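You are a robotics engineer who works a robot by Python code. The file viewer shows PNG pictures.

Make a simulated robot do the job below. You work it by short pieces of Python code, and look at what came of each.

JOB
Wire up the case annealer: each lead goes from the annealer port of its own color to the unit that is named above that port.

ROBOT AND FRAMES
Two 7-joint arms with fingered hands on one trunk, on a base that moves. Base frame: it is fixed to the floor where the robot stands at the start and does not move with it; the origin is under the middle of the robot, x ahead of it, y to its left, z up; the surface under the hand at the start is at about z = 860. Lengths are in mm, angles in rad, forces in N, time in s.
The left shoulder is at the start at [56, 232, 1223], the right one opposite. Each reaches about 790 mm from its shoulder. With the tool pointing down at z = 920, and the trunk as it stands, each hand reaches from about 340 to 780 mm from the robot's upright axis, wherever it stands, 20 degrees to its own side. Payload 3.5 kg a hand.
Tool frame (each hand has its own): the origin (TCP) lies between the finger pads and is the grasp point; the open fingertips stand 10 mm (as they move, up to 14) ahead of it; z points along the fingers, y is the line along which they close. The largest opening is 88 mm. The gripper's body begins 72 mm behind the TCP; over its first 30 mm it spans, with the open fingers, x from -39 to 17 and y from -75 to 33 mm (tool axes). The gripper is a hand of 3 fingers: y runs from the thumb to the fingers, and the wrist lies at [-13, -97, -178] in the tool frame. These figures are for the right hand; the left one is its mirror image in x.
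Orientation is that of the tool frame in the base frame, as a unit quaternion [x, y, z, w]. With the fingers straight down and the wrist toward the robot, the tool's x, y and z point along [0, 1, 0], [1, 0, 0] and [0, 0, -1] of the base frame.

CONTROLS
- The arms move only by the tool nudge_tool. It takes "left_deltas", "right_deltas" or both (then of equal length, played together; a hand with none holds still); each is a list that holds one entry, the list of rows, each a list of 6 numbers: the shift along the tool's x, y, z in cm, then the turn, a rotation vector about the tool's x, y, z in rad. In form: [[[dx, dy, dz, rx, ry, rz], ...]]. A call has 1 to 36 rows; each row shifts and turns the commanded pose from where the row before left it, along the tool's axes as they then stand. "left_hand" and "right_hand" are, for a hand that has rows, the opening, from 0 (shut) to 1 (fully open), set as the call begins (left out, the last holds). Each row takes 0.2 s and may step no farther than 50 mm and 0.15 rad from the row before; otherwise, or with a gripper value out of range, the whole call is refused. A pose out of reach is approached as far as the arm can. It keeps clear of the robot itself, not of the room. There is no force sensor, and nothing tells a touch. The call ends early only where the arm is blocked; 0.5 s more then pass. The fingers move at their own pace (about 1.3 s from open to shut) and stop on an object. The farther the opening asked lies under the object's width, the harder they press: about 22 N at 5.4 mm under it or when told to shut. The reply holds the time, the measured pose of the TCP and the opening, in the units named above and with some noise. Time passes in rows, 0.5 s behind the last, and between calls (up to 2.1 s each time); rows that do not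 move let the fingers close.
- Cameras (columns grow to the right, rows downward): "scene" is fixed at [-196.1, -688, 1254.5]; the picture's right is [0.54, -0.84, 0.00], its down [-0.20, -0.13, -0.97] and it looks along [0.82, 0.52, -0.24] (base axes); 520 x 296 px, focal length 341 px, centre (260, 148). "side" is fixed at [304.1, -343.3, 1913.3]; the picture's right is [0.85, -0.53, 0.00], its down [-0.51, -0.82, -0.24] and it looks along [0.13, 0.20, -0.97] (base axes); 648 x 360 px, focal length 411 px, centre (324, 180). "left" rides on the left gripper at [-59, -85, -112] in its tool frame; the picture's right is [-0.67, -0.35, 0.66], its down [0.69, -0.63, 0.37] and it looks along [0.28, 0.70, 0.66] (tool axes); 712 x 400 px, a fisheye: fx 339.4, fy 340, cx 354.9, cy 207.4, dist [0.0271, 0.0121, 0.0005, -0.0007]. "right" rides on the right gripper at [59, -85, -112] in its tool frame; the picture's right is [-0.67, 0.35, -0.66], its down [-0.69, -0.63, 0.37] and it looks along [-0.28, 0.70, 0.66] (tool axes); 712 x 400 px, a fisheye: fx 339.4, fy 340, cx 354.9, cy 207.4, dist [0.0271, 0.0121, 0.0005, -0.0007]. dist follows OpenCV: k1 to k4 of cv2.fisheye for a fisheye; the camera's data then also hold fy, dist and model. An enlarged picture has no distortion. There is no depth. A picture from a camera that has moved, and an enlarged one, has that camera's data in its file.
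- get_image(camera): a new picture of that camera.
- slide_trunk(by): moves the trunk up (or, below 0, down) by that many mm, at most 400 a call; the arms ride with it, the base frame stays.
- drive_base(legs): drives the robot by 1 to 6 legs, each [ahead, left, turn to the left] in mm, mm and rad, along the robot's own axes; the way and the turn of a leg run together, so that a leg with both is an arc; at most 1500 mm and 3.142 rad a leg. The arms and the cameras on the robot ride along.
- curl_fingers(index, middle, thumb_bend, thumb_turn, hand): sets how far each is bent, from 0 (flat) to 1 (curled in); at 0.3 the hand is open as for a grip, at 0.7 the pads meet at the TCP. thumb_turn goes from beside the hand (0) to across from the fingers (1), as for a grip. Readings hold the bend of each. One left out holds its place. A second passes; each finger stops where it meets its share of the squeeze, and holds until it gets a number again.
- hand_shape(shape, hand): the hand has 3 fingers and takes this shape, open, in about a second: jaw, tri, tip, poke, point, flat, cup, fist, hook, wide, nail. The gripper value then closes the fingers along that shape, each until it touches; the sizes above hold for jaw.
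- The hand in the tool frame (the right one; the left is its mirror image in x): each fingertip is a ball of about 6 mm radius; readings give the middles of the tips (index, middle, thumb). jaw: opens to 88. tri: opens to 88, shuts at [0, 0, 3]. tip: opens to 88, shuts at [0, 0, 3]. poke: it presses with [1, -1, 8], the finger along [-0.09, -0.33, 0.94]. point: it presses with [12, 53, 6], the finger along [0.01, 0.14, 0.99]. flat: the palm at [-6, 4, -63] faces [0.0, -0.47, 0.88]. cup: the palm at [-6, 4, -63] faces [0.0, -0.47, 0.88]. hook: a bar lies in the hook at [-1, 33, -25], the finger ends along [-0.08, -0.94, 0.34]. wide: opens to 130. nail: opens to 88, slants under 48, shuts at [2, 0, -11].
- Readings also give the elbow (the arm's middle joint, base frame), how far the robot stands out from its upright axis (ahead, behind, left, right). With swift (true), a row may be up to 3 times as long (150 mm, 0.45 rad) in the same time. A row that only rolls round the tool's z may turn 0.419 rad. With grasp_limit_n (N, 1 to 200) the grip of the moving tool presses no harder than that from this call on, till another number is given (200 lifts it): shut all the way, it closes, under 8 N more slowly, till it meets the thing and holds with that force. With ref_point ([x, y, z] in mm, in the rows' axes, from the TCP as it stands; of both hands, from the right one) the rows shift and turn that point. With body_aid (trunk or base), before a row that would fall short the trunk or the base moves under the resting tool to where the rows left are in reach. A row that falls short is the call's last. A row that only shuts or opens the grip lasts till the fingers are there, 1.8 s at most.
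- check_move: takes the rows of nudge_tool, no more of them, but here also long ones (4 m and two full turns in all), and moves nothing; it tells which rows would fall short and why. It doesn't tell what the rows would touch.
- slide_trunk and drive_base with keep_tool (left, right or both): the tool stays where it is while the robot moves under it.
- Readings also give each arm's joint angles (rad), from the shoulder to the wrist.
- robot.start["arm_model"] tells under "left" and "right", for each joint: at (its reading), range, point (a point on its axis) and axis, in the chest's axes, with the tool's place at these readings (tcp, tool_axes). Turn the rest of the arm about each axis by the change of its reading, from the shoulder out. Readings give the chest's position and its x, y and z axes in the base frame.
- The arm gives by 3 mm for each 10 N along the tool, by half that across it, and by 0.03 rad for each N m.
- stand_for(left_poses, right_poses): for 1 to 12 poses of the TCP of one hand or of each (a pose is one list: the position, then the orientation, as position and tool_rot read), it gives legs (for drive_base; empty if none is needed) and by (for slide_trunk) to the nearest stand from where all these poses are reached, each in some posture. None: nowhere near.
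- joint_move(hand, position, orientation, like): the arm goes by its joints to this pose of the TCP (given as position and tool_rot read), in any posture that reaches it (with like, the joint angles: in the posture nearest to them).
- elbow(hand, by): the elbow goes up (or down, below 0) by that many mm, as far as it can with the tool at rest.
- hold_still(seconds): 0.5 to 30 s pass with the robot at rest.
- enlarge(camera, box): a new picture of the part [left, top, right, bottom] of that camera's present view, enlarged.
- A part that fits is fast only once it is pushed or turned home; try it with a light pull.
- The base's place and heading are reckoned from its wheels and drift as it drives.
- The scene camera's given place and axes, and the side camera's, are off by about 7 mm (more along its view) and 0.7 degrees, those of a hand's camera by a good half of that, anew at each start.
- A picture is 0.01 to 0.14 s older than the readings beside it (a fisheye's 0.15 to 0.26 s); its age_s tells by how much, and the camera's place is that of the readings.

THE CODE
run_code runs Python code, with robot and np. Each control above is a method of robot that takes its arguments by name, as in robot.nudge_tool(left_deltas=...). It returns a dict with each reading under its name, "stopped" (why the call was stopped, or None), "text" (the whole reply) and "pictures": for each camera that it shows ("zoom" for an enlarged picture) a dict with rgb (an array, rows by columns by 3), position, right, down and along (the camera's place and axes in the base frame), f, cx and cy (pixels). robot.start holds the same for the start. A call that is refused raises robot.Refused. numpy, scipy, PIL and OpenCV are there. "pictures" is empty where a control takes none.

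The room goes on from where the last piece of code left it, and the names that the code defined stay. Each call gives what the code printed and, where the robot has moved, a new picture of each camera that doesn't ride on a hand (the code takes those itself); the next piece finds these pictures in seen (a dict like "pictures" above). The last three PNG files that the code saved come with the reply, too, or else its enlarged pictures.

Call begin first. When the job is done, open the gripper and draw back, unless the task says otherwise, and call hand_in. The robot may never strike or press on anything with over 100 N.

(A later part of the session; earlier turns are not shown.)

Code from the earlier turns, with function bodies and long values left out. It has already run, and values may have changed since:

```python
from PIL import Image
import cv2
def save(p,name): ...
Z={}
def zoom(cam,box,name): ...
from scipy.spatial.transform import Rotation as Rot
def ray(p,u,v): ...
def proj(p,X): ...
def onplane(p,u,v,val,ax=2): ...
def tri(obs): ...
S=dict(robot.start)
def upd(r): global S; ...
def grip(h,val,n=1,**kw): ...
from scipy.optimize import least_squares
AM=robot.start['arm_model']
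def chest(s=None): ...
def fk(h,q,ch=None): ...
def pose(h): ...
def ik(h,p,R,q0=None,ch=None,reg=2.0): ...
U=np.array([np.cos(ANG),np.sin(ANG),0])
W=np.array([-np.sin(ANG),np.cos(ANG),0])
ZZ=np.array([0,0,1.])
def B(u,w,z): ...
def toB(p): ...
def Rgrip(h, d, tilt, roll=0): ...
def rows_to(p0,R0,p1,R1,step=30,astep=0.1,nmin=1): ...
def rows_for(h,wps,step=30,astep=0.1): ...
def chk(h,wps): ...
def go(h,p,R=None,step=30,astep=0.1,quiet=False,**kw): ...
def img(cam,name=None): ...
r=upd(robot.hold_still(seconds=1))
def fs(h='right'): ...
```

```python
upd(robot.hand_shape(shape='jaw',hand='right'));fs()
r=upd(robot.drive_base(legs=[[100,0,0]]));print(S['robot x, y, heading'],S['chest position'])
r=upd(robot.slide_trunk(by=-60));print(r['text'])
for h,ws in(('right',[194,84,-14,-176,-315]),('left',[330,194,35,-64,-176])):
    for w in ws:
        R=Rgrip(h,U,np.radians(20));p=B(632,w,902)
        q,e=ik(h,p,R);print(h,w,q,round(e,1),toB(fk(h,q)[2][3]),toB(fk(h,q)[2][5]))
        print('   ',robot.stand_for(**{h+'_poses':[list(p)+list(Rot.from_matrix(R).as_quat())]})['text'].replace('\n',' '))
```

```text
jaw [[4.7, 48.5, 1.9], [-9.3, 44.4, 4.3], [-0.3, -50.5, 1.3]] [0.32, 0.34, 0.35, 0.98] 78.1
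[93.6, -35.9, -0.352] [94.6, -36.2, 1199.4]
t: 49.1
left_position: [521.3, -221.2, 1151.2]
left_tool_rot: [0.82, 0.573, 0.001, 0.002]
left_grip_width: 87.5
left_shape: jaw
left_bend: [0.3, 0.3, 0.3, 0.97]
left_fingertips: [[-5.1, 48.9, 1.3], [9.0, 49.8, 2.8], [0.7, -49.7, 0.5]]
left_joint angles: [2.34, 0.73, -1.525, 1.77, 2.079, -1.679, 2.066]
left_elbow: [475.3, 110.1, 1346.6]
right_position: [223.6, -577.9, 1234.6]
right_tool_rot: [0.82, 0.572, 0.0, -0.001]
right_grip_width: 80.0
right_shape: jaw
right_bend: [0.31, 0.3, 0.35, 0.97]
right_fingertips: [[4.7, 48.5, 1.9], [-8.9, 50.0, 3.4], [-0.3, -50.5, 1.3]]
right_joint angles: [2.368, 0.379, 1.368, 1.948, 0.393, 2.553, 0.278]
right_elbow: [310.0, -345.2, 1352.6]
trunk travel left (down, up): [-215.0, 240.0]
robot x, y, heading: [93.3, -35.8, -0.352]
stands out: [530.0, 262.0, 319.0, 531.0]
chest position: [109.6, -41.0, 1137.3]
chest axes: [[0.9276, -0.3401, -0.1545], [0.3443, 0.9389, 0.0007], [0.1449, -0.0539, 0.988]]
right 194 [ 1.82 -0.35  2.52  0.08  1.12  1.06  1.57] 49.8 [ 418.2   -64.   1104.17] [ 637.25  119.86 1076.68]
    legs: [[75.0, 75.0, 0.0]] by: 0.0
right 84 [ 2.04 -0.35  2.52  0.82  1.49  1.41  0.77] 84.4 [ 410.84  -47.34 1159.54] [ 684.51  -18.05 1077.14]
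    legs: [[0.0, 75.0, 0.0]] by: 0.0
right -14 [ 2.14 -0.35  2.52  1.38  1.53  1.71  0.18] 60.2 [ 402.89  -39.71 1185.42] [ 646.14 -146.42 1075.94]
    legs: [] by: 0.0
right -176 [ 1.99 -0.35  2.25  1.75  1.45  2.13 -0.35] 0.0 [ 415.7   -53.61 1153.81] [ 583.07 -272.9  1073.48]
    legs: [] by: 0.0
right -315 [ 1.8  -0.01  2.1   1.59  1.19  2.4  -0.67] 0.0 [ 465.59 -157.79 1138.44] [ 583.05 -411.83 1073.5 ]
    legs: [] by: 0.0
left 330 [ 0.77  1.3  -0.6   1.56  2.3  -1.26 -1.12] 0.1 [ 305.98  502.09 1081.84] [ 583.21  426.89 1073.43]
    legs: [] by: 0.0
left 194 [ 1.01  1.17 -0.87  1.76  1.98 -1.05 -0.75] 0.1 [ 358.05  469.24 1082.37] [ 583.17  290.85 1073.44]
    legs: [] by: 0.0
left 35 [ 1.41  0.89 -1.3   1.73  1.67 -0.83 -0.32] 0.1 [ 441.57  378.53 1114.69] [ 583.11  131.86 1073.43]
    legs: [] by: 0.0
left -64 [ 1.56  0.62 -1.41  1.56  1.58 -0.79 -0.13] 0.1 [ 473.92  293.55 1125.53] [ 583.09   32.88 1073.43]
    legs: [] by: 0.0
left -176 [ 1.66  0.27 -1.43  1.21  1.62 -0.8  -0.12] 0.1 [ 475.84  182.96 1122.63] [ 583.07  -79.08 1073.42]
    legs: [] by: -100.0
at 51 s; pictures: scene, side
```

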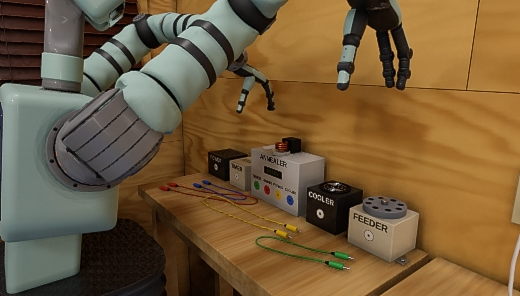

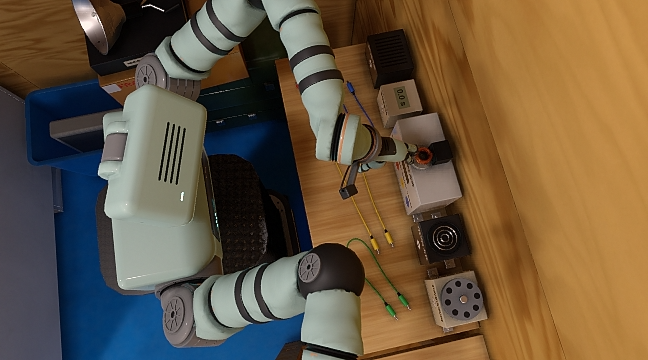

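```python
sd=img('side');sc=img('scene')
def onU(p,x,y,u):
    o,d=ray(p,x,y);return o+d*(u-o@U)/(d@U)
print('back edge',toB(onplane(sd,483,335,865)),toB(onplane(sc,425,258,865)))
for u in (760,780,800): print(toB(onU(sc,184,120,u)),toB(onU(sd,358,15,u)))
rng=np.random.default_rng(0)
def iks(h,p,R,n=25):
    lo,hi=np.array(AM[h]['range']).T;out=[]
    for i in range(n):
        q,e=ik(h,p,R,rng.uniform(lo,hi),reg=0.3)
        if e<1: out.append(q)
    return out
q0=np.array([1.2,1.0,1.0,1.75,-1.9,1.0,0.6])
for w in [194,84,-14,-176,-315]:
    q,e=ik('right',B(632,w,902),Rgrip('right',U,np.radians(20)),q0);print(w,q,round(e,1),toB(fk('right',q)[2][3]))
for h,u,w,d,q0 in [('right',547,-156,-W,q0),('right',586,-148,-W,q0),('right',545,-325,-W,q0),('left',545,265,W,q0*[1,1,-1,1,-1,-1,-1]),('left',455,300,W,q0*[1,1,-1,1,-1,-1,-1])]:
    q,e=ik(h,B(u,w,872),Rgrip(h,d,np.radians(20)),q0);print(h,w,q,round(e,1),toB(fk(h,q)[2][3]),toB(fk(h,q)[2][5]))
```

```text
back edge [ 747.89 -427.05  865.  ] [ 703.   -428.21  865.  ]
[760.   787.44 993.81] [760.   771.36 456.29]
[780.   829.43 986.52] [780.   826.75 375.07]
[800.   871.41 979.23] [800.   882.13 293.84]
194 [ 1.25 -0.12 -0.6   1.06 -2.81  1.4   2.04] 0.1 [ 416.53 -126.68 1004.87]
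84 [ 1.05  0.13 -0.55  1.46 -2.81  1.6   1.94] 0.1 [ 412.92 -215.66  961.82]
-14 [ 0.91  0.3  -0.42  1.65 -2.77  1.74  1.77] 0.0 [ 392.99 -280.08  940.14]
-176 [ 0.75  0.67 -0.25  1.73 -2.43  1.73  1.56] 0.0 [ 351.7  -394.7   954.46]
-315 [ 0.65  0.9  -0.11  1.56 -2.18  1.76  1.24] 0.0 [ 313.45 -456.44  984.82]
right -156 [ 0.84  0.95 -0.52  1.97 -2.81  1.93  2.95] 174.8 [ 351.08 -447.59 1016.93] [ 538.27 -247.11 1102.46]
right -148 [ 1.04  0.86 -0.68  1.74 -2.81  1.91  2.95] 167.4 [ 393.9  -412.89 1035.37] [ 590.42 -214.15 1101.91]
right -325 [ 0.32  1.11 -0.08  2.11 -2.81  1.69  2.95] 94.2 [ 227.48 -505.28 1002.01] [ 468.12 -366.94 1076.21]
left 265 [ 0.8   1.15 -0.86  2.3   1.17 -2.04  1.76] 0.1 [ 329.22  477.78 1044.12] [ 448.17  216.18 1043.41]
left 300 [ 0.14  0.26  0.    2.46  0.76 -2.34  0.83] 29.0 [185.57 313.57 840.42] [ 388.48  251.34 1034.17]
at 53 s; pictures: none, as the robot has not moved
```

```python
def ike(h,p,R,elb,n=14,ch=None):
    m=AM[h];lo,hi=np.array(m['range']).T;out=[]
    def f(q):
        a,Bm,pts=fk(h,q,ch)
        return np.r_[a-p,300*Rot.from_matrix(Bm@R.T).as_rotvec(),0.02*(pts[3]-elb)]
    for i in range(n):
        s=least_squares(f,rng.uniform(lo+.06,hi-.06),bounds=(lo+.05,hi-.05),max_nfev=50)
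        if np.linalg.norm(s.fun[:6])<1 and not any(np.abs(s.x-o).max()<.15 for o in out): out.append(s.x)
    return out
for nm,p,d in [('ins194',B(632,194,902),U),('ins-14',B(632,-14,902),U),('ins-315',B(632,-315,902),U),('pickY',B(547,-156,872),-W),('pickG',B(545,-325,872),-W)]:
    for q in ike('right',p,Rgrip('right',d,np.radians(20)),B(350,-480,1130)): print(nm,q,toB(fk('right',q)[2][3]))
```

```text
ins194 [ 1.82  0.17 -1.65  1.08 -1.61  0.63  2.59] [ 464.21 -151.52 1155.49]
ins194 [ 1.61  0.14 -1.3   1.08 -2.03  0.9   2.49] [ 462.9  -162.53 1101.32]
ins194 [ 2.2  -0.01 -2.33  1.07 -2.81 -0.29 -1.34] [ 424.87  -83.87 1230.89]
ins194 [ 1.61  0.14 -1.3   1.08  1.58 -0.9  -0.17] [ 462.91 -162.58 1101.3 ]
ins-14 [ 1.34  0.76 -1.17  1.68  1.62 -0.97 -0.27] [ 441.77 -361.04 1084.57]
ins-14 [ 1.43  0.79 -1.29  1.68 -1.95  0.86  2.41] [ 446.08 -361.05 1108.37]
ins-14 [ 0.82 -0.17  0.04  1.65  2.81  2.2   1.14] [ 351.81 -161.87  910.93]
ins-315 [ 1.13  1.4  -1.14  1.59 -1.21  0.99  1.32] [ 318.5  -502.42 1139.05]
ins-315 [ 2.05  0.23  2.52  1.57 -0.81 -1.86 -2.44] [ 465.32 -197.46 1223.99]
ins-315 [ 0.96  1.34 -0.87  1.58  2.35 -1.11 -1.17] [ 313.03 -503.48 1108.75]
ins-315 [ 2.05  0.23  2.52  1.57  1.15  1.86 -0.48] [ 465.33 -197.49 1223.98]
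ins-315 [ 2.04  1.25 -2.51  1.57 -2.81 -0.71 -2.15] [ 366.93 -441.18 1260.39]
pickY [ 0.83  0.62 -0.82  2.16  2.26  2.65  2.95] [ 368.63 -366.55  950.69]
pickY [ 1.35  0.87 -1.39  2.18  1.4  -2.17  2.23] [ 428.7  -389.47 1093.1 ]
pickY [ 0.9   0.67 -0.9   2.17  1.36 -2.59  2.07] [ 379.78 -376.53  971.14]
pickY [ 1.18  0.83 -1.21  2.18  1.4  -2.33  2.18] [ 414.5  -392.73 1050.52]
pickY [ 1.86  0.82 -1.96  2.17 -2.81  1.69 -1.83] [ 451.03 -338.2  1214.43]
pickG [ 0.85  1.37 -0.96  2.28  1.08 -1.69  1.61] [ 293.57 -511.98 1098.8 ]
pickG [ 0.38  0.86 -0.26  2.25  2.75  2.09  2.95] [ 249.76 -456.85  941.09]
pickG [-1.1   2.51  0.78  2.14  0.98 -1.14  1.93] [ 334.97 -439.32 1251.17]
pickG [ 1.2   1.45 -1.4   2.29  1.04 -1.55  1.73] [ 312.48 -505.6  1150.7 ]
at 53 s; pictures: none, as the robot has not moved
```

```python
go('left',B(500,200,1120),Rgrip('left',W,np.radians(10)));
img('left','left')
p=B(450,-400,1200);R=Rgrip('right',-W+0.5*U,np.radians(10))
qs=ike('right',p,R,B(330,-520,1150))
for q in qs: print(q,toB(fk('right',q)[2][3]),toB(fk('right',q)[2][5]))
```

```text
left at [ 501.64  196.31 1118.8 ] err [ 1.64 -3.69 -1.2 ] rot err deg [0.1  0.37 0.17] w 87.5 q [ 2.31  1.46 -1.6   2.39  2.08 -1.78  1.9 ]
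[ 0.69  1.4   0.6   2.03  2.81 -2.7   1.27] [ 258.02 -527.17 1126.18] [ 355.1  -426.92 1377.32]
[ 2.28  0.14  1.46  2.09 -0.37 -2.81 -0.96] [ 423.98 -155.94 1311.22] [ 355.17 -426.94 1377.37]
[ 2.92  2.18 -2.    2.09 -1.95  1.93  2.52] [ 159.4  -530.68 1194.44] [ 355.18 -426.99 1377.38]
[ 0.72  1.37  0.59  2.03 -2.75  2.81  2.01] [ 266.21 -524.29 1122.08] [ 355.14 -426.97 1377.35]
at 59 s; pictures: scene, side, left.png
```

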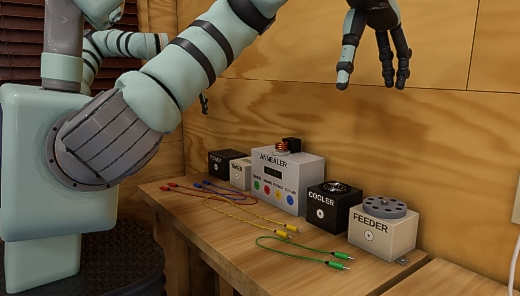

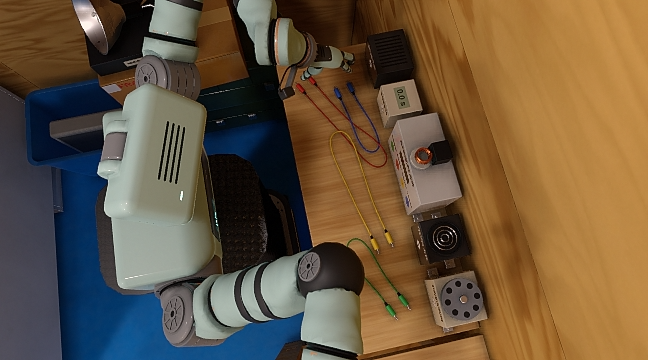

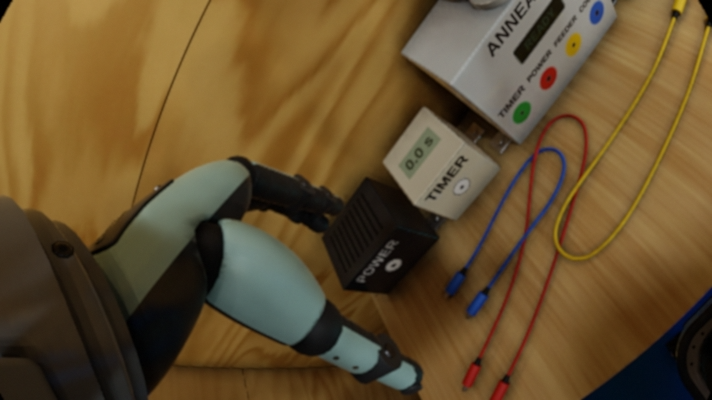

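```python
p=B(480,-280,1130);R=Rgrip('right',-W+1.0*U,np.radians(15))
q,e=ik('right',p,R,np.array([1.6,1.2,-1.4,2.1,1.4,-1.5,1.2]));print(q,e,toB(fk('right',q)[2][3]))
# preview of a straight joint path
qa=np.array(S['right_joint angles'])
for t in np.linspace(0,1,9):
    a,_,pts=fk('right',qa+(q-qa)*t);print(toB(a),toB(pts[3]),toB(pts[5]))
try:
    r=upd(robot.joint_move(hand='right',position=list(p),orientation=list(Rot.from_matrix(R).as_quat()),like=list(q)));print(r['text'])
except robot.Refused as ex: print(ex)
```

```text
[ 1.87  1.96 -1.23  2.36  2.2  -1.25  0.38] 0.04848980646893884 [ 183.05 -519.47 1252.81]
[ 401.19 -467.05 1237.05] [ 407.77 -217.95 1351.09] [ 304.5  -478.31 1415.11]
[ 247.04 -551.9  1261.88] [ 403.73 -275.13 1351.32] [ 207.77 -465.12 1441.06]
[  69.98 -547.67 1329.85] [ 391.71 -327.95 1345.85] [ 143.82 -413.66 1463.13]
[ -53.52 -427.07 1433.29] [ 372.81 -375.55 1335.93] [ 125.82 -344.01 1479.28]
[ -38.84 -234.86 1527.64] [ 347.68 -417.64 1322.56] [ 154.22 -279.67 1484.08]
[ 126.01  -77.36 1550.55] [ 316.41 -454.01 1306.62] [ 216.67 -240.63 1471.17]
[ 347.36  -44.86 1466.32] [ 278.66 -484.06 1288.98] [ 291.74 -237.68 1436.2 ]
[ 489.34 -138.9  1301.05] [ 234.13 -506.52 1270.65] [ 355.28 -269.68 1379.16]
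[ 480.02 -279.97 1130.  ] [ 183.05 -519.47 1252.81] [ 387.57 -324.56 1305.04]
t: 66.1
left_position: [538.1, 19.8, 1120.3]
left_tool_rot: [0.813, 0.576, 0.068, -0.055]
left_grip_width: 87.5
left_shape: jaw
left_bend: [0.3, 0.3, 0.3, 0.97]
left_fingertips: [[-5.1, 48.9, 1.3], [9.0, 49.8, 2.8], [0.7, -49.7, 0.5]]
left_joint angles: [2.307, 1.463, -1.597, 2.389, 2.075, -1.778, 1.901]
left_elbow: [442.2, 321.3, 1312.7]
right_position: [358.8, -422.8, 1130.6]
right_tool_rot: [0.529, 0.838, -0.072, 0.111]
right_grip_width: 80.0
right_shape: jaw
right_bend: [0.31, 0.3, 0.35, 0.97]
right_fingertips: [[4.7, 48.5, 1.9], [-8.9, 50.0, 3.4], [-0.3, -50.5, 1.3]]
right_joint angles: [1.651, 1.962, -0.983, 2.363, 2.227, -1.264, 0.391]
right_elbow: [-1.5, -553.1, 1253.7]
trunk travel left (down, up): [-215.0, 240.0]
robot x, y, heading: [93.2, -35.7, -0.352]
stands out: [464.0, 262.0, 524.0, 593.0]
chest position: [109.9, -40.6, 1138.0]
chest axes: [[0.9277, -0.3402, -0.1536], [0.3443, 0.9388, 0.0004], [0.144, -0.0533, 0.9881]]
at 66 s; pictures: scene, side
```

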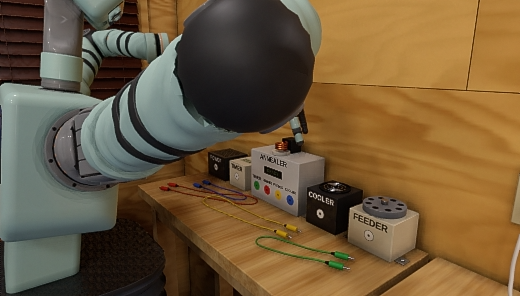

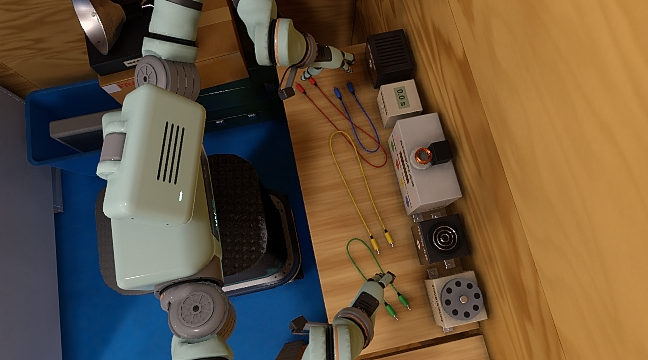

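```python
def zoomat(cam,X,half=60,name=None,base=None):
    p=base or img(cam);c=proj(p,X);H,Wd=p['rgb'].shape[:2]
    hx=half;hy=half if cam in('left','right') else half*H/Wd
    x0=int(np.clip(c[0]-hx,0,Wd-2*hx));y0=int(np.clip(c[1]-hy,0,H-2*hy))
    z=robot.enlarge(camera=cam,box=[x0,y0,int(x0+2*hx),int(y0+2*hy)])['pictures']['zoom']
    if cam in('left','right'):
        z['tool']=pose(cam);z['hand']=cam
    if name:save(z,name+'.png');Z[name]=z
    return z
go('right',B(520,-200,1010),Rgrip('right',-W+1.0*U,np.radians(15)));
upd(robot.hold_still(seconds=0.5))
p=img('right','a')
z=zoomat('right',B(645,-40,902),70,'b',p);zoomat('right',B(565,-160,868),60,'c',p)
print({k:v for k,v in z.items() if k!='rgb'})
```

```text
right at [ 521.62 -199.21 1009.8 ] err [ 1.62  0.79 -0.2 ] rot err deg [ 0.1  -0.04 -0.27] w 80.0 q [ 1.44  1.54 -1.11  2.44  1.54 -1.2   0.87]
{'position': array([ 310.9, -321.6, 1102.2]), 'right': array([ 0.52, -0.28,  0.81]), 'down': array([-0.24, -0.95, -0.18]), 'along': array([ 0.82, -0.1 , -0.56]), 'f': 1520.6, 'cx': 527.8, 'cy': 834.8, 'age_s': 0.207, 'tool': (array([ 425.2, -362. , 1009.9]), array([[-0.41,  0.9 ,  0.11],
       [ 0.87,  0.43, -0.23],
       [-0.26,  0.  , -0.97]])), 'hand': 'right'}
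at 72 s; pictures: scene, side, a.png, b.png, c.png
```

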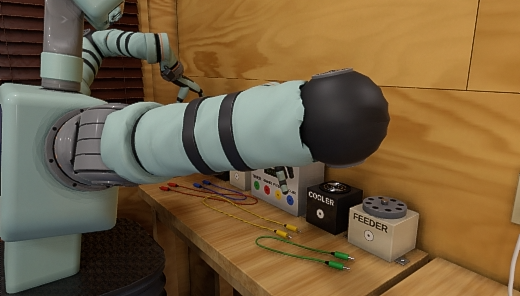

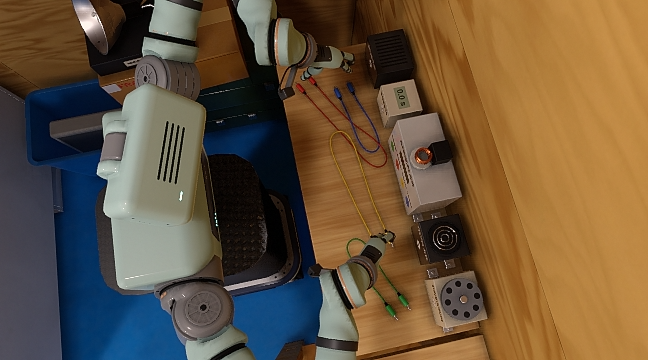

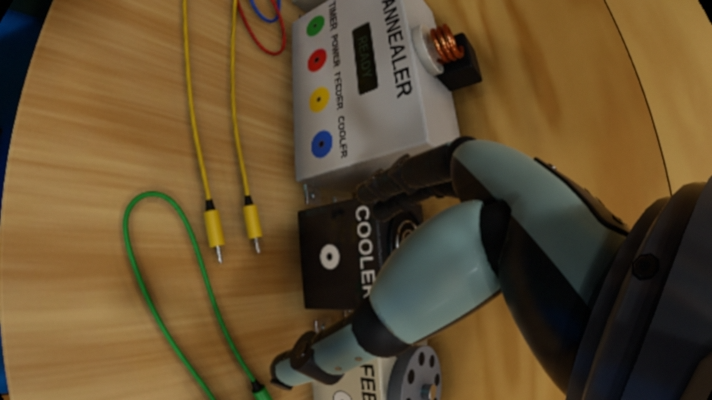

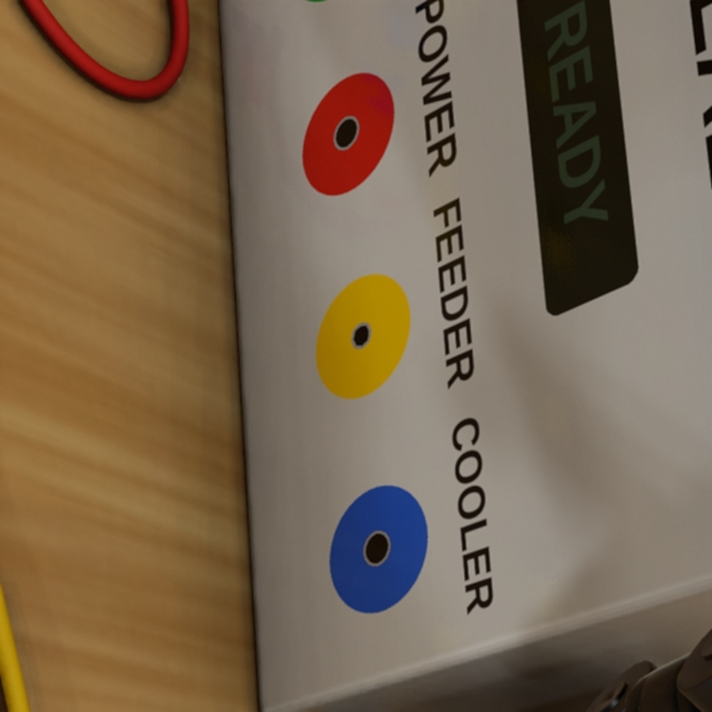

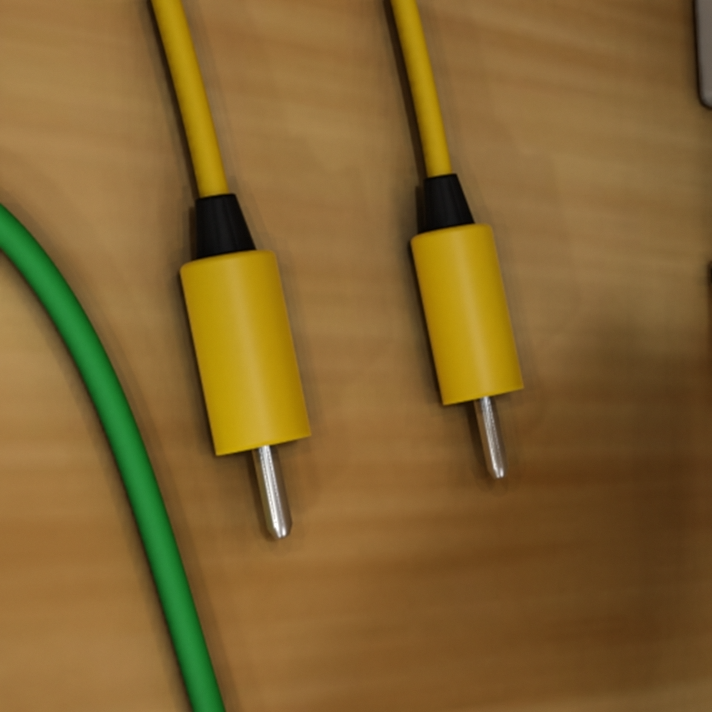

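```python
SOCK={'power':B(648,335,905),'timer':B(647,194,905),'g':B(644,84,905),'r':B(644,35,905),'y':B(644,-14,905),'b':B(644,-64,905),'cooler':B(648,-176,903),'feeder':B(650,-315,903)}
VIEWS=[]
def inview(p,X,m=25):
    d=X-p['position']
    if d@p['along']<0.45*np.linalg.norm(d): return False
    c=proj(p,X);H,Wd=p['rgb'].shape[:2];return m<c[0]<Wd-m and m<c[1]<H-m
def rect(z,C,e1,e2,half=25,res=0.125):
    n=int(2*half/res);a=(np.arange(n)-(n-1)/2)*res
    P=C+a[None,:,None]*e1+a[:,None,None]*e2
    d=P-z['position'];zz=d@z['along']
    mx=(z['cx']+z['f']*(d@z['right'])/zz).astype(np.float32);my=(z['cy']+z['f']*(d@z['down'])/zz).astype(np.float32)
    return cv2.remap(np.asarray(z['rgb']).astype(np.uint8),mx,my,cv2.INTER_LINEAR),P
def collect(h,names=None):
    upd(robot.hold_still(seconds=0.6))
    p=img(h);vid=len(VIEWS);out=[]
    for n,X in SOCK.items():
        if names and n not in names: continue
        if inview(p,X) and np.linalg.norm(X-p['position'])<520:
            half=max(45,int(340*35/np.linalg.norm(X-p['position'])))
            z=zoomat(h,X,half,None,p);out.append((n,z))
    VIEWS.append(dict(h=h,obs=out,full=p,tool=pose(h)))
    return vid
def sheet(vids,name):
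    rows=[]
    for v in vids:
        ims=[cv2.resize(rect(z,SOCK[n],-W,-ZZ)[0],(130,130),interpolation=cv2.INTER_AREA) if z else np.zeros((130,130,3),np.uint8) for n,z in [(n,dict(VIEWS[v]['obs']).get(n)) for n in SOCK]]
        rows.append(np.hstack(ims))
    Image.fromarray(np.vstack(rows)).save(name)
collect('right');collect('left')
for p,d,t in [(B(540,-60,980),-W+0.3*U,15),(B(540,-40,960),U,20),(B(540,-250,960),U,20)]:
    go('right',p,Rgrip('right',d,np.radians(t)));collect('right')
sheet(range(len(VIEWS)),'a.png')
```

```text
right at [536.74 -61.88 978.7 ] err [-3.26 -1.88 -1.3 ] rot err deg [-0.04 -0.28  0.06] w 80.0 q [ 1.77  0.81 -1.43  2.22  1.59 -1.9   2.05]
right at [540.82 -39.86 960.8 ] err [0.82 0.14 0.8 ] rot err deg [ 0.46 -0.05  0.29] w 80.0 q [ 1.45  1.01 -1.21  2.14  1.57 -0.98  0.08]
right at [ 539.03 -251.07  961.5 ] err [-0.97 -1.07  1.5 ] rot err deg [-0.15  0.28  0.06] w 80.0 q [ 1.11  1.63 -1.02  2.13  2.23 -0.86 -0.87]
at 89 s; pictures: scene, side, a.png
```

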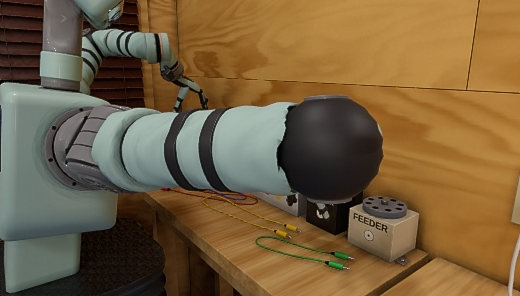

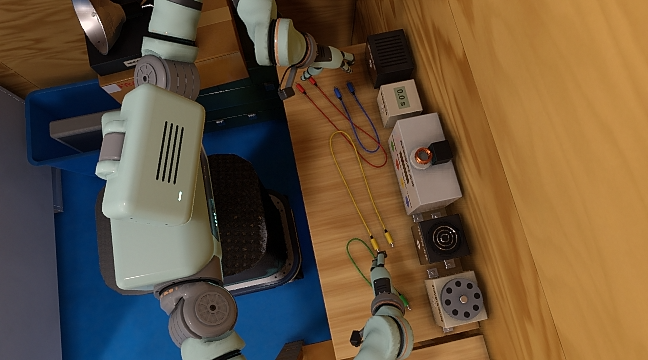

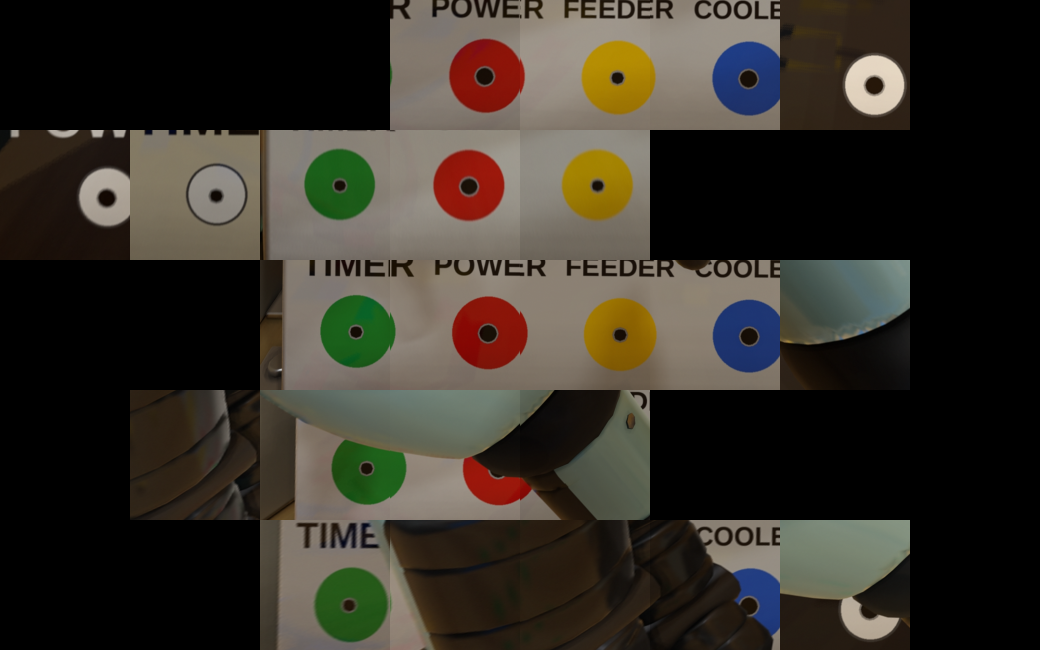

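```python
for n in SOCK: SOCK[n]=SOCK[n]-11*W-5*ZZ
def findhole(z,C,win=12):
    im,P=rect(z,C,-W,-ZZ);v=im.max(2).astype(np.float32);n=v.shape[0];res=.125
    yy,xx=np.mgrid[-80:81,-80:81]*res;rr=np.hypot(xx,yy)
    k1=(rr<1.8).astype(np.float32);k2=((rr>4.5)&(rr<9)).astype(np.float32)
    a=cv2.filter2D(v,-1,k1/k1.sum());b=cv2.filter2D(v,-1,k2/k2.sum());sd_=np.sqrt(np.maximum(cv2.filter2D(v*v,-1,k2/k2.sum())-b*b,0))
    sc_=(b-a-2*sd_)/(b+10);g=(np.arange(n)-(n-1)/2)*res
    sc_[np.hypot(g[None],g[:,None])>win]=-9
    i,j=np.unravel_index(sc_.argmax(),sc_.shape)
    if sc_[i,j]<0.35: return None
    m=(v<(a[i,j]+b[i,j])/2).astype(np.uint8);_,lab=cv2.connectedComponents(m);m=lab==lab[i,j]
    ar=m.sum()*res**2
    if lab[i,j]==0 or not 7<ar<45: return None
    X=P[m].mean(0);return proj(z,X),2*np.sqrt(ar/np.pi),X
for p,d,t in [(B(520,-330,1000),-W+0.6*U,15),(B(500,-300,950),-W+0.3*U,25),(B(560,-170,940),-W+0.2*U,20),(B(540,-120,1010),-W+2*U,5),(B(540,20,960),-W+0.4*U,20)]:
    go('right',p,Rgrip('right',d,np.radians(t)));collect('right')
go('right',B(500,-300,1020),Rgrip('right',-W+0.6*U,np.radians(15)))
for p,d,t in [(B(540,260,1000),W+0.5*U,15),(B(550,200,950),W+0.2*U,20),(B(540,110,1000),W+2*U,10),(B(540,30,950),W+0.4*U,20),(B(540,-60,1000),W+0.6*U,15),(B(540,120,1080),U,0)]:
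    go('left',p,Rgrip('left',d,np.radians(t)));collect('left')
OBS=[]
for vi,V in enumerate(VIEWS):
    for n,z in V['obs']:
        f=findhole(z,SOCK[n])
        if f: OBS.append((vi,n,z,f[0]));print(vi,V['h'],n,round(f[1],1),toB(f[2]))
```

```text
right at [ 520.23 -328.59  998.8 ] err [ 0.23  1.41 -1.2 ] rot err deg [ 0.25 -0.2  -0.14] w 80.0 q [ 1.13  1.92 -1.    2.38  1.52 -0.91  0.65]
right at [ 502.33 -308.3   961.4 ] err [ 2.33 -8.3  11.4 ] rot err deg [2.09 0.48 3.35] w 80.0 q [ 0.42  1.13 -0.1   2.51  1.45 -2.06  1.12]
right at [ 561.56 -168.2   941.4 ] err [1.56 1.8  1.4 ] rot err deg [ 0.15 -0.08 -0.12] w 80.0 q [ 0.96  0.77 -0.71  2.26  1.5  -2.53  1.81]
right at [ 543.51 -123.24 1010.3 ] err [ 3.51 -3.24  0.3 ] rot err deg [-0.29 -0.1   0.11] w 80.0 q [ 0.94  0.72 -0.29  2.15  1.93 -2.07  0.69]
right at [541.23  19.8  958.5 ] err [ 1.23 -0.2  -1.5 ] rot err deg [ 0.04 -0.06 -0.31] w 80.0 q [ 1.43  0.39 -1.1   1.99  1.62 -2.5   2.07]
right at [ 501.24 -299.25 1020.  ] err [1.24 0.75 0.  ] rot err deg [0.37 0.02 0.25] w 80.0 q [ 0.42  1.4   0.11  2.43  1.78 -1.7   0.85]
left at [537.73 264.57 999.1 ] err [-2.27  4.57 -0.9 ] rot err deg [ 0.12 -0.18 -0.23] w 87.7 q [ 1.81  1.72 -1.63  2.43  1.4  -1.14  1.09]
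left at [552.55 199.06 951.5 ] err [ 2.55 -0.94  1.5 ] rot err deg [-0.07 -0.03 -0.09] w 87.7 q [ 1.87  1.26 -1.74  2.39  1.37 -1.63  1.88]
left at [ 537.35  109.56 1002.4 ] err [-2.65 -0.44  2.4 ] rot err deg [-0.18  0.34  0.05] w 87.7 q [ 1.84  1.34 -1.56  2.27  1.64 -0.86  0.54]
left at [541.91  31.08 947.8 ] err [ 1.91  1.08 -2.2 ] rot err deg [ 0.34 -0.47  0.24] w 87.7 q [ 2.01  0.69 -1.75  2.17  1.5  -1.67  2.06]
left at [538.61 -61.75 999.3 ] err [-1.39 -1.75 -0.7 ] rot err deg [-0.08  0.19 -0.03] w 87.7 q [ 2.06  0.56 -1.57  1.97  1.59 -1.55  1.82]
left at [ 541.75  121.09 1080.  ] err [1.75 1.09 0.  ] rot err deg [-0.49 -0.15 -0.42] w 87.7 q [ 1.63  1.27 -1.09  1.9   2.56 -1.37 -0.2 ]
0 right r 6.7 [644.    23.56 900.59]
0 right y 4.8 [644.   -26.52 899.98]
0 right b 6.6 [644.   -76.93 899.61]
0 right cooler 7.0 [ 648.   -187.31  895.08]
1 left power 6.8 [648.   318.92 903.74]
1 left timer 4.9 [647.   185.81 904.59]
1 left g 4.2 [644.    78.28 908.57]
1 left r 6.4 [644.    29.59 908.23]
1 left y 4.6 [644.   -18.89 908.51]
2 right g 4.4 [644.    72.04 902.27]
2 right r 6.6 [644.    22.27 901.73]
2 right y 4.8 [644.   -27.55 901.14]
2 right b 6.5 [644.   -77.19 900.56]
3 right g 4.4 [644.    67.95 899.79]
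4 right g 4.4 [644.    74.69 897.11]
5 right cooler 7.0 [ 648.   -184.83  896.84]
5 right feeder 5.1 [ 650.   -329.06  893.53]
6 right cooler 6.9 [ 648.   -185.23  897.74]
6 right feeder 5.0 [ 650.   -328.86  894.82]
7 right b 6.5 [644.   -77.16 901.32]
7 right cooler 7.0 [ 648.   -189.09  897.33]
8 right timer 5.2 [647.   189.66 896.94]
8 right g 4.4 [644.    73.85 898.79]
8 right r 6.8 [644.    23.61 897.94]
8 right y 4.9 [644.   -27.09 897.53]
8 right b 6.6 [644.   -77.62 897.  ]
9 right g 4.4 [644.    72.   900.03]
9 right r 6.6 [644.    22.22 899.43]
9 right y 4.8 [644.   -27.75 898.93]
10 left power 6.7 [648.   318.06 904.28]
10 left timer 4.8 [647.   186.69 905.04]
10 left g 4.2 [644.    81.37 907.71]
11 left timer 4.8 [647.   184.14 903.34]
11 left g 4.3 [644.    77.4  905.45]
12 left g 4.2 [644.    76.09 909.11]
12 left r 6.3 [644.    28.66 909.15]
12 left y 4.6 [644.   -18.75 909.18]
12 left b 6.2 [644.   -66.22 909.14]
12 left cooler 6.8 [ 648.   -176.97  905.44]
13 left g 4.3 [644.    72.53 904.74]
13 left y 4.6 [644.   -24.17 904.86]
13 left b 6.4 [644.   -72.7  905.01]
14 left y 4.7 [644.   -27.06 905.91]
14 left b 6.3 [644.   -75.41 905.99]
14 left cooler 6.8 [ 648.   -183.72  902.86]
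at 135 s; pictures: scene, side, 215_zoom.png, 216_zoom.png, 217_zoom.png
```

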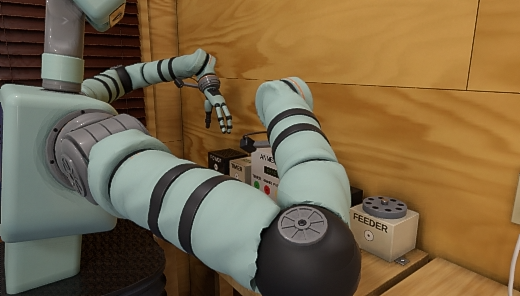

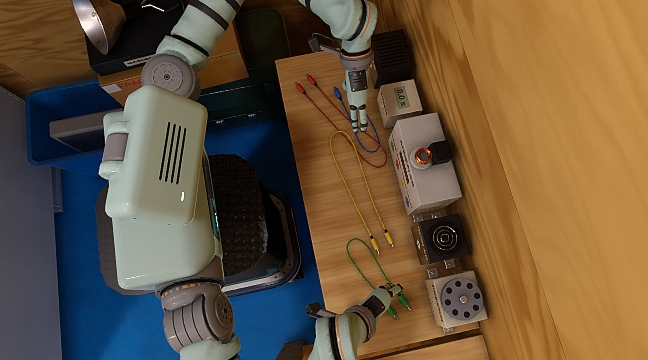

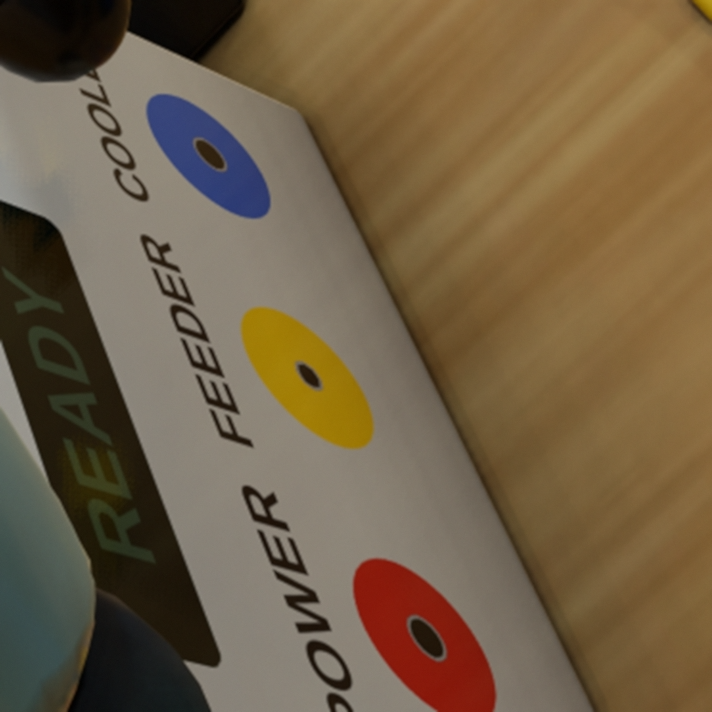

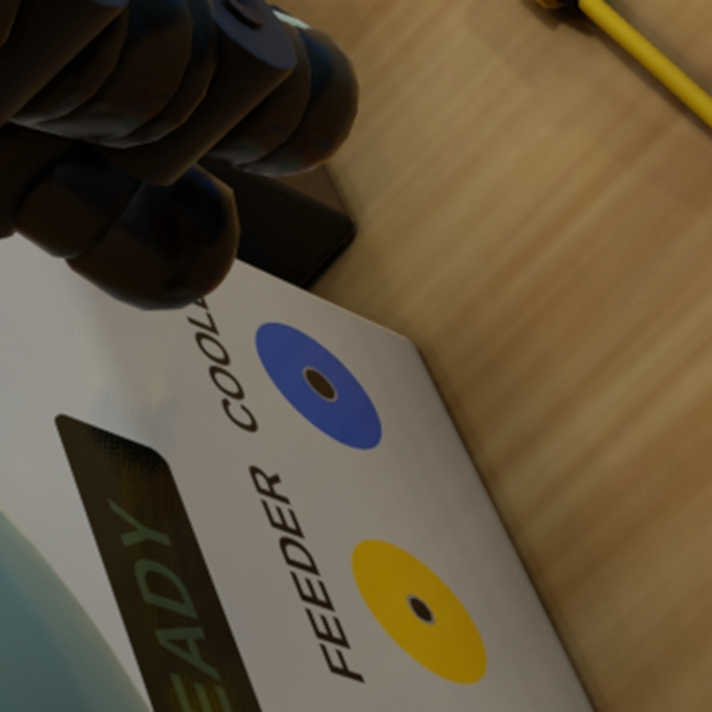

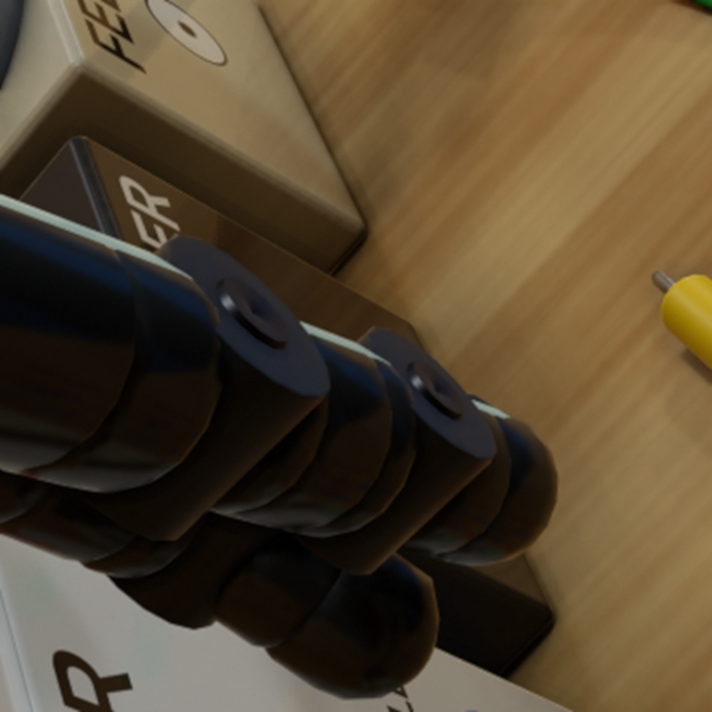

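```python
print('elbows',toB(np.array(S['right_elbow'])),toB(np.array(S['left_elbow'])))
def camR(z): return np.column_stack([z['right'],z['down'],z['along']])
def corr(z,c,e=None):
    # c: mount error (t,rv) in the camera frame ; e: per-view error in base frame
    R=camR(z);o=dict(z);Rn=R@Rot.from_rotvec(c[3:]).as_matrix();p=z['position']+R@c[:3]
    if e is not None: Rn=Rot.from_rotvec(e[3:]).as_matrix()@Rn;p=p+e[:3]
    o['position']=p;o['right'],o['down'],o['along']=Rn.T;return o
names=list(SOCK);nv=len(VIEWS)
def unpack(x): return {'right':x[:6],'left':x[6:12]},dict(zip(names,x[12:36].reshape(8,3))),x[36:].reshape(-1,6)
def resid(x,sp=0.7,sr=0.002):
    C,P,E=unpack(x);r=[]
    for vi,n,z,uv in OBS:
        zc=corr(z,C[VIEWS[vi]['h']],E[vi]);r+=list((proj(zc,P[n])-uv)/z['f']*np.linalg.norm(P[n]-z['position'])/0.12)
    for h in C: r+=list(C[h][:3]/3)+list(C[h][3:]/0.005)
    r+=list((E[:,:3]/sp).ravel())+list((E[:,3:]/sr).ravel())
    return np.array(r)
x0=np.r_[np.zeros(12),np.array([SOCK[n] for n in names]).ravel(),np.zeros(nv*6)]
s=least_squares(resid,x0,x_scale='jac');CAL,P,E=unpack(s.x)
cov=np.linalg.inv(s.jac.T@s.jac);sg=np.sqrt(np.diag(cov))
print('cost',s.cost,len(OBS));
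for i,h in enumerate(('right','left')):print(h,CAL[h][:3],np.degrees(CAL[h][3:]),sg[6*i:6*i+3],np.degrees(sg[6*i+3:6*i+6]))
for i,n in enumerate(names):print(n,toB(P[n]),sg[12+3*i:15+3*i])
print(np.c_[E[:,:3],np.degrees(E[:,3:])]);print(np.abs(s.fun[:2*len(OBS)]).max()*.12)
```

```text
elbows [ 231.53 -531.29 1092.  ] [ 385.53  444.81 1212.8 ]
cost 15.367502526613102 45
right [ 1.42 -0.06  2.71] [-0.56  0.2  -0.28] [1.65 1.12 1.09] [0.15 0.14 0.11]
left [ 3.49 -4.41 -4.06] [0.19 0.09 0.3 ] [1.62 1.1  1.12] [0.15 0.14 0.11]
power [650.01 313.35 900.  ] [1.67 1.07 2.21]
timer [648.67 178.67 899.98] [0.89 0.92 1.91]
g [647.63  68.86 900.12] [0.67 0.89 1.84]
r [647.13  18.95 900.14] [0.65 0.88 1.83]
y [646.87 -30.93 900.11] [0.65 0.86 1.83]
b [646.6  -80.83 900.06] [0.7  0.83 1.85]
cooler [ 645.78 -190.79  900.05] [0.88 0.81 1.91]
feeder [ 646.84 -331.52  898.45] [1.64 1.23 2.26]
[[-0.24 -0.15 -0.04  0.01  0.02 -0.02]
 [-0.46 -0.05  0.07 -0.01  0.06 -0.03]
 [ 0.1   0.42 -0.13  0.01  0.01  0.03]
 [-0.29  0.25 -0.3   0.    0.06  0.04]
 [ 0.32 -0.22  0.24  0.02 -0.06 -0.08]
 [ 0.1   0.23 -0.16 -0.    0.02  0.05]
 [-0.24 -0.21  0.04  0.01  0.   -0.05]
 [-0.16  0.04 -0.26 -0.    0.03  0.01]
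 [ 0.58 -0.27  0.19 -0.1  -0.05 -0.05]
 [ 0.33  0.09  0.32 -0.   -0.05  0.04]
 [ 0.15 -0.48 -0.07  0.01 -0.02 -0.03]
 [-0.16  0.37  0.22  0.02 -0.01  0.03]
 [-0.44  0.03  0.13 -0.07  0.05 -0.02]
 [ 0.18 -0.04 -0.09  0.03 -0.01  0.01]
 [ 0.22 -0.   -0.16  0.03 -0.01 -0.  ]
 [ 0.    0.    0.    0.    0.    0.  ]]
0.0861080762304722
at 135 s; pictures: none, as the robot has not moved
```

```python
SOCK={n:P[n].copy() for n in names}
ANG=np.radians(-20.0)
U=np.array([np.cos(ANG),np.sin(ANG),0]);W=np.array([-np.sin(ANG),np.cos(ANG),0])
for n in names:print(n,toB(SOCK[n]))
def cz(z,h=None): return corr(z,CAL[h or z['hand']])
z=cz(Z['c'])
for zz in(866,867):
  for pts in [[(181,270),(277,256),(216,455),(311,436),(279,539),(216,197)],[(411,238),(493,227),(442,405),(523,389),(499,478),(441,177)]]:
    X=[onplane(z,*q,zz) for q in pts];rear=(X[0]+X[1])/2;fr=(X[2]+X[3])/2
    print(zz,toB(rear),toB(fr),toB(X[4]),'L',np.linalg.norm(fr-rear),'pin',np.linalg.norm(X[4]-fr),'boot',np.linalg.norm(X[5]-rear),'dia',np.linalg.norm(X[2]-X[3])*abs(ray(z,*pts[2])[1][2]))
zb=cz(Z['a'],'right')
print('annealer corners',[toB(onU(zb,*q,647)) for q in[(296,181),(428,146)]],'cooler',[toB(onU(zb,*q,647)) for q in[(299,211),(304,307),(379,198)]])
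pl=img('left','a');pr=img('right','b')
zoomat('right',B(545,-325,866),60,'c',pr);
```

```text
power [647.25 319.01 900.  ]
timer [647.09 184.32 899.98]
g [647.    74.5  900.12]
r [646.94  24.6  900.14]
y [647.11 -25.28 900.11]
b [647.28 -75.19 900.06]
cooler [ 647.42 -185.14  900.05]
feeder [ 649.71 -325.86  898.45]
866 [ 545.4  -145.67  866.  ] [ 550.53 -172.4   866.  ] [ 552.62 -186.07  866.  ] L 27.217469977321677 pin 13.829376862983763 boot 9.868783014733545 dia 13.15147065905223
866 [ 584.67 -137.36  866.  ] [ 589.71 -164.61  866.  ] [ 592.28 -178.03  866.  ] L 27.71217263326161 pin 13.659017415794834 boot 9.384490523214481 dia 13.251388087097347
867 [ 544.8  -145.88  867.  ] [ 549.91 -172.5   867.  ] [ 551.99 -186.11  867.  ] L 27.10205874905448 pin 13.770735653082346 boot 9.826936055035235 dia 13.095703999493368
867 [ 583.91 -137.61  867.  ] [ 588.93 -164.74  867.  ] [ 591.49 -178.1   867.  ] L 27.5946636993224 pin 13.601098587255967 boot 9.344697126589153 dia 13.195197744032741
annealer corners [array([ 647.  , -104.18,  863.15]), array([ 647. , -107.4, 1009.3])] cooler [array([ 647.  , -135.86,  865.19]), array([ 647.  , -231.7 ,  862.61]), array([ 647.  , -140.29,  959.28])]
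at 137 s; pictures: a.png, b.png, c.png
```

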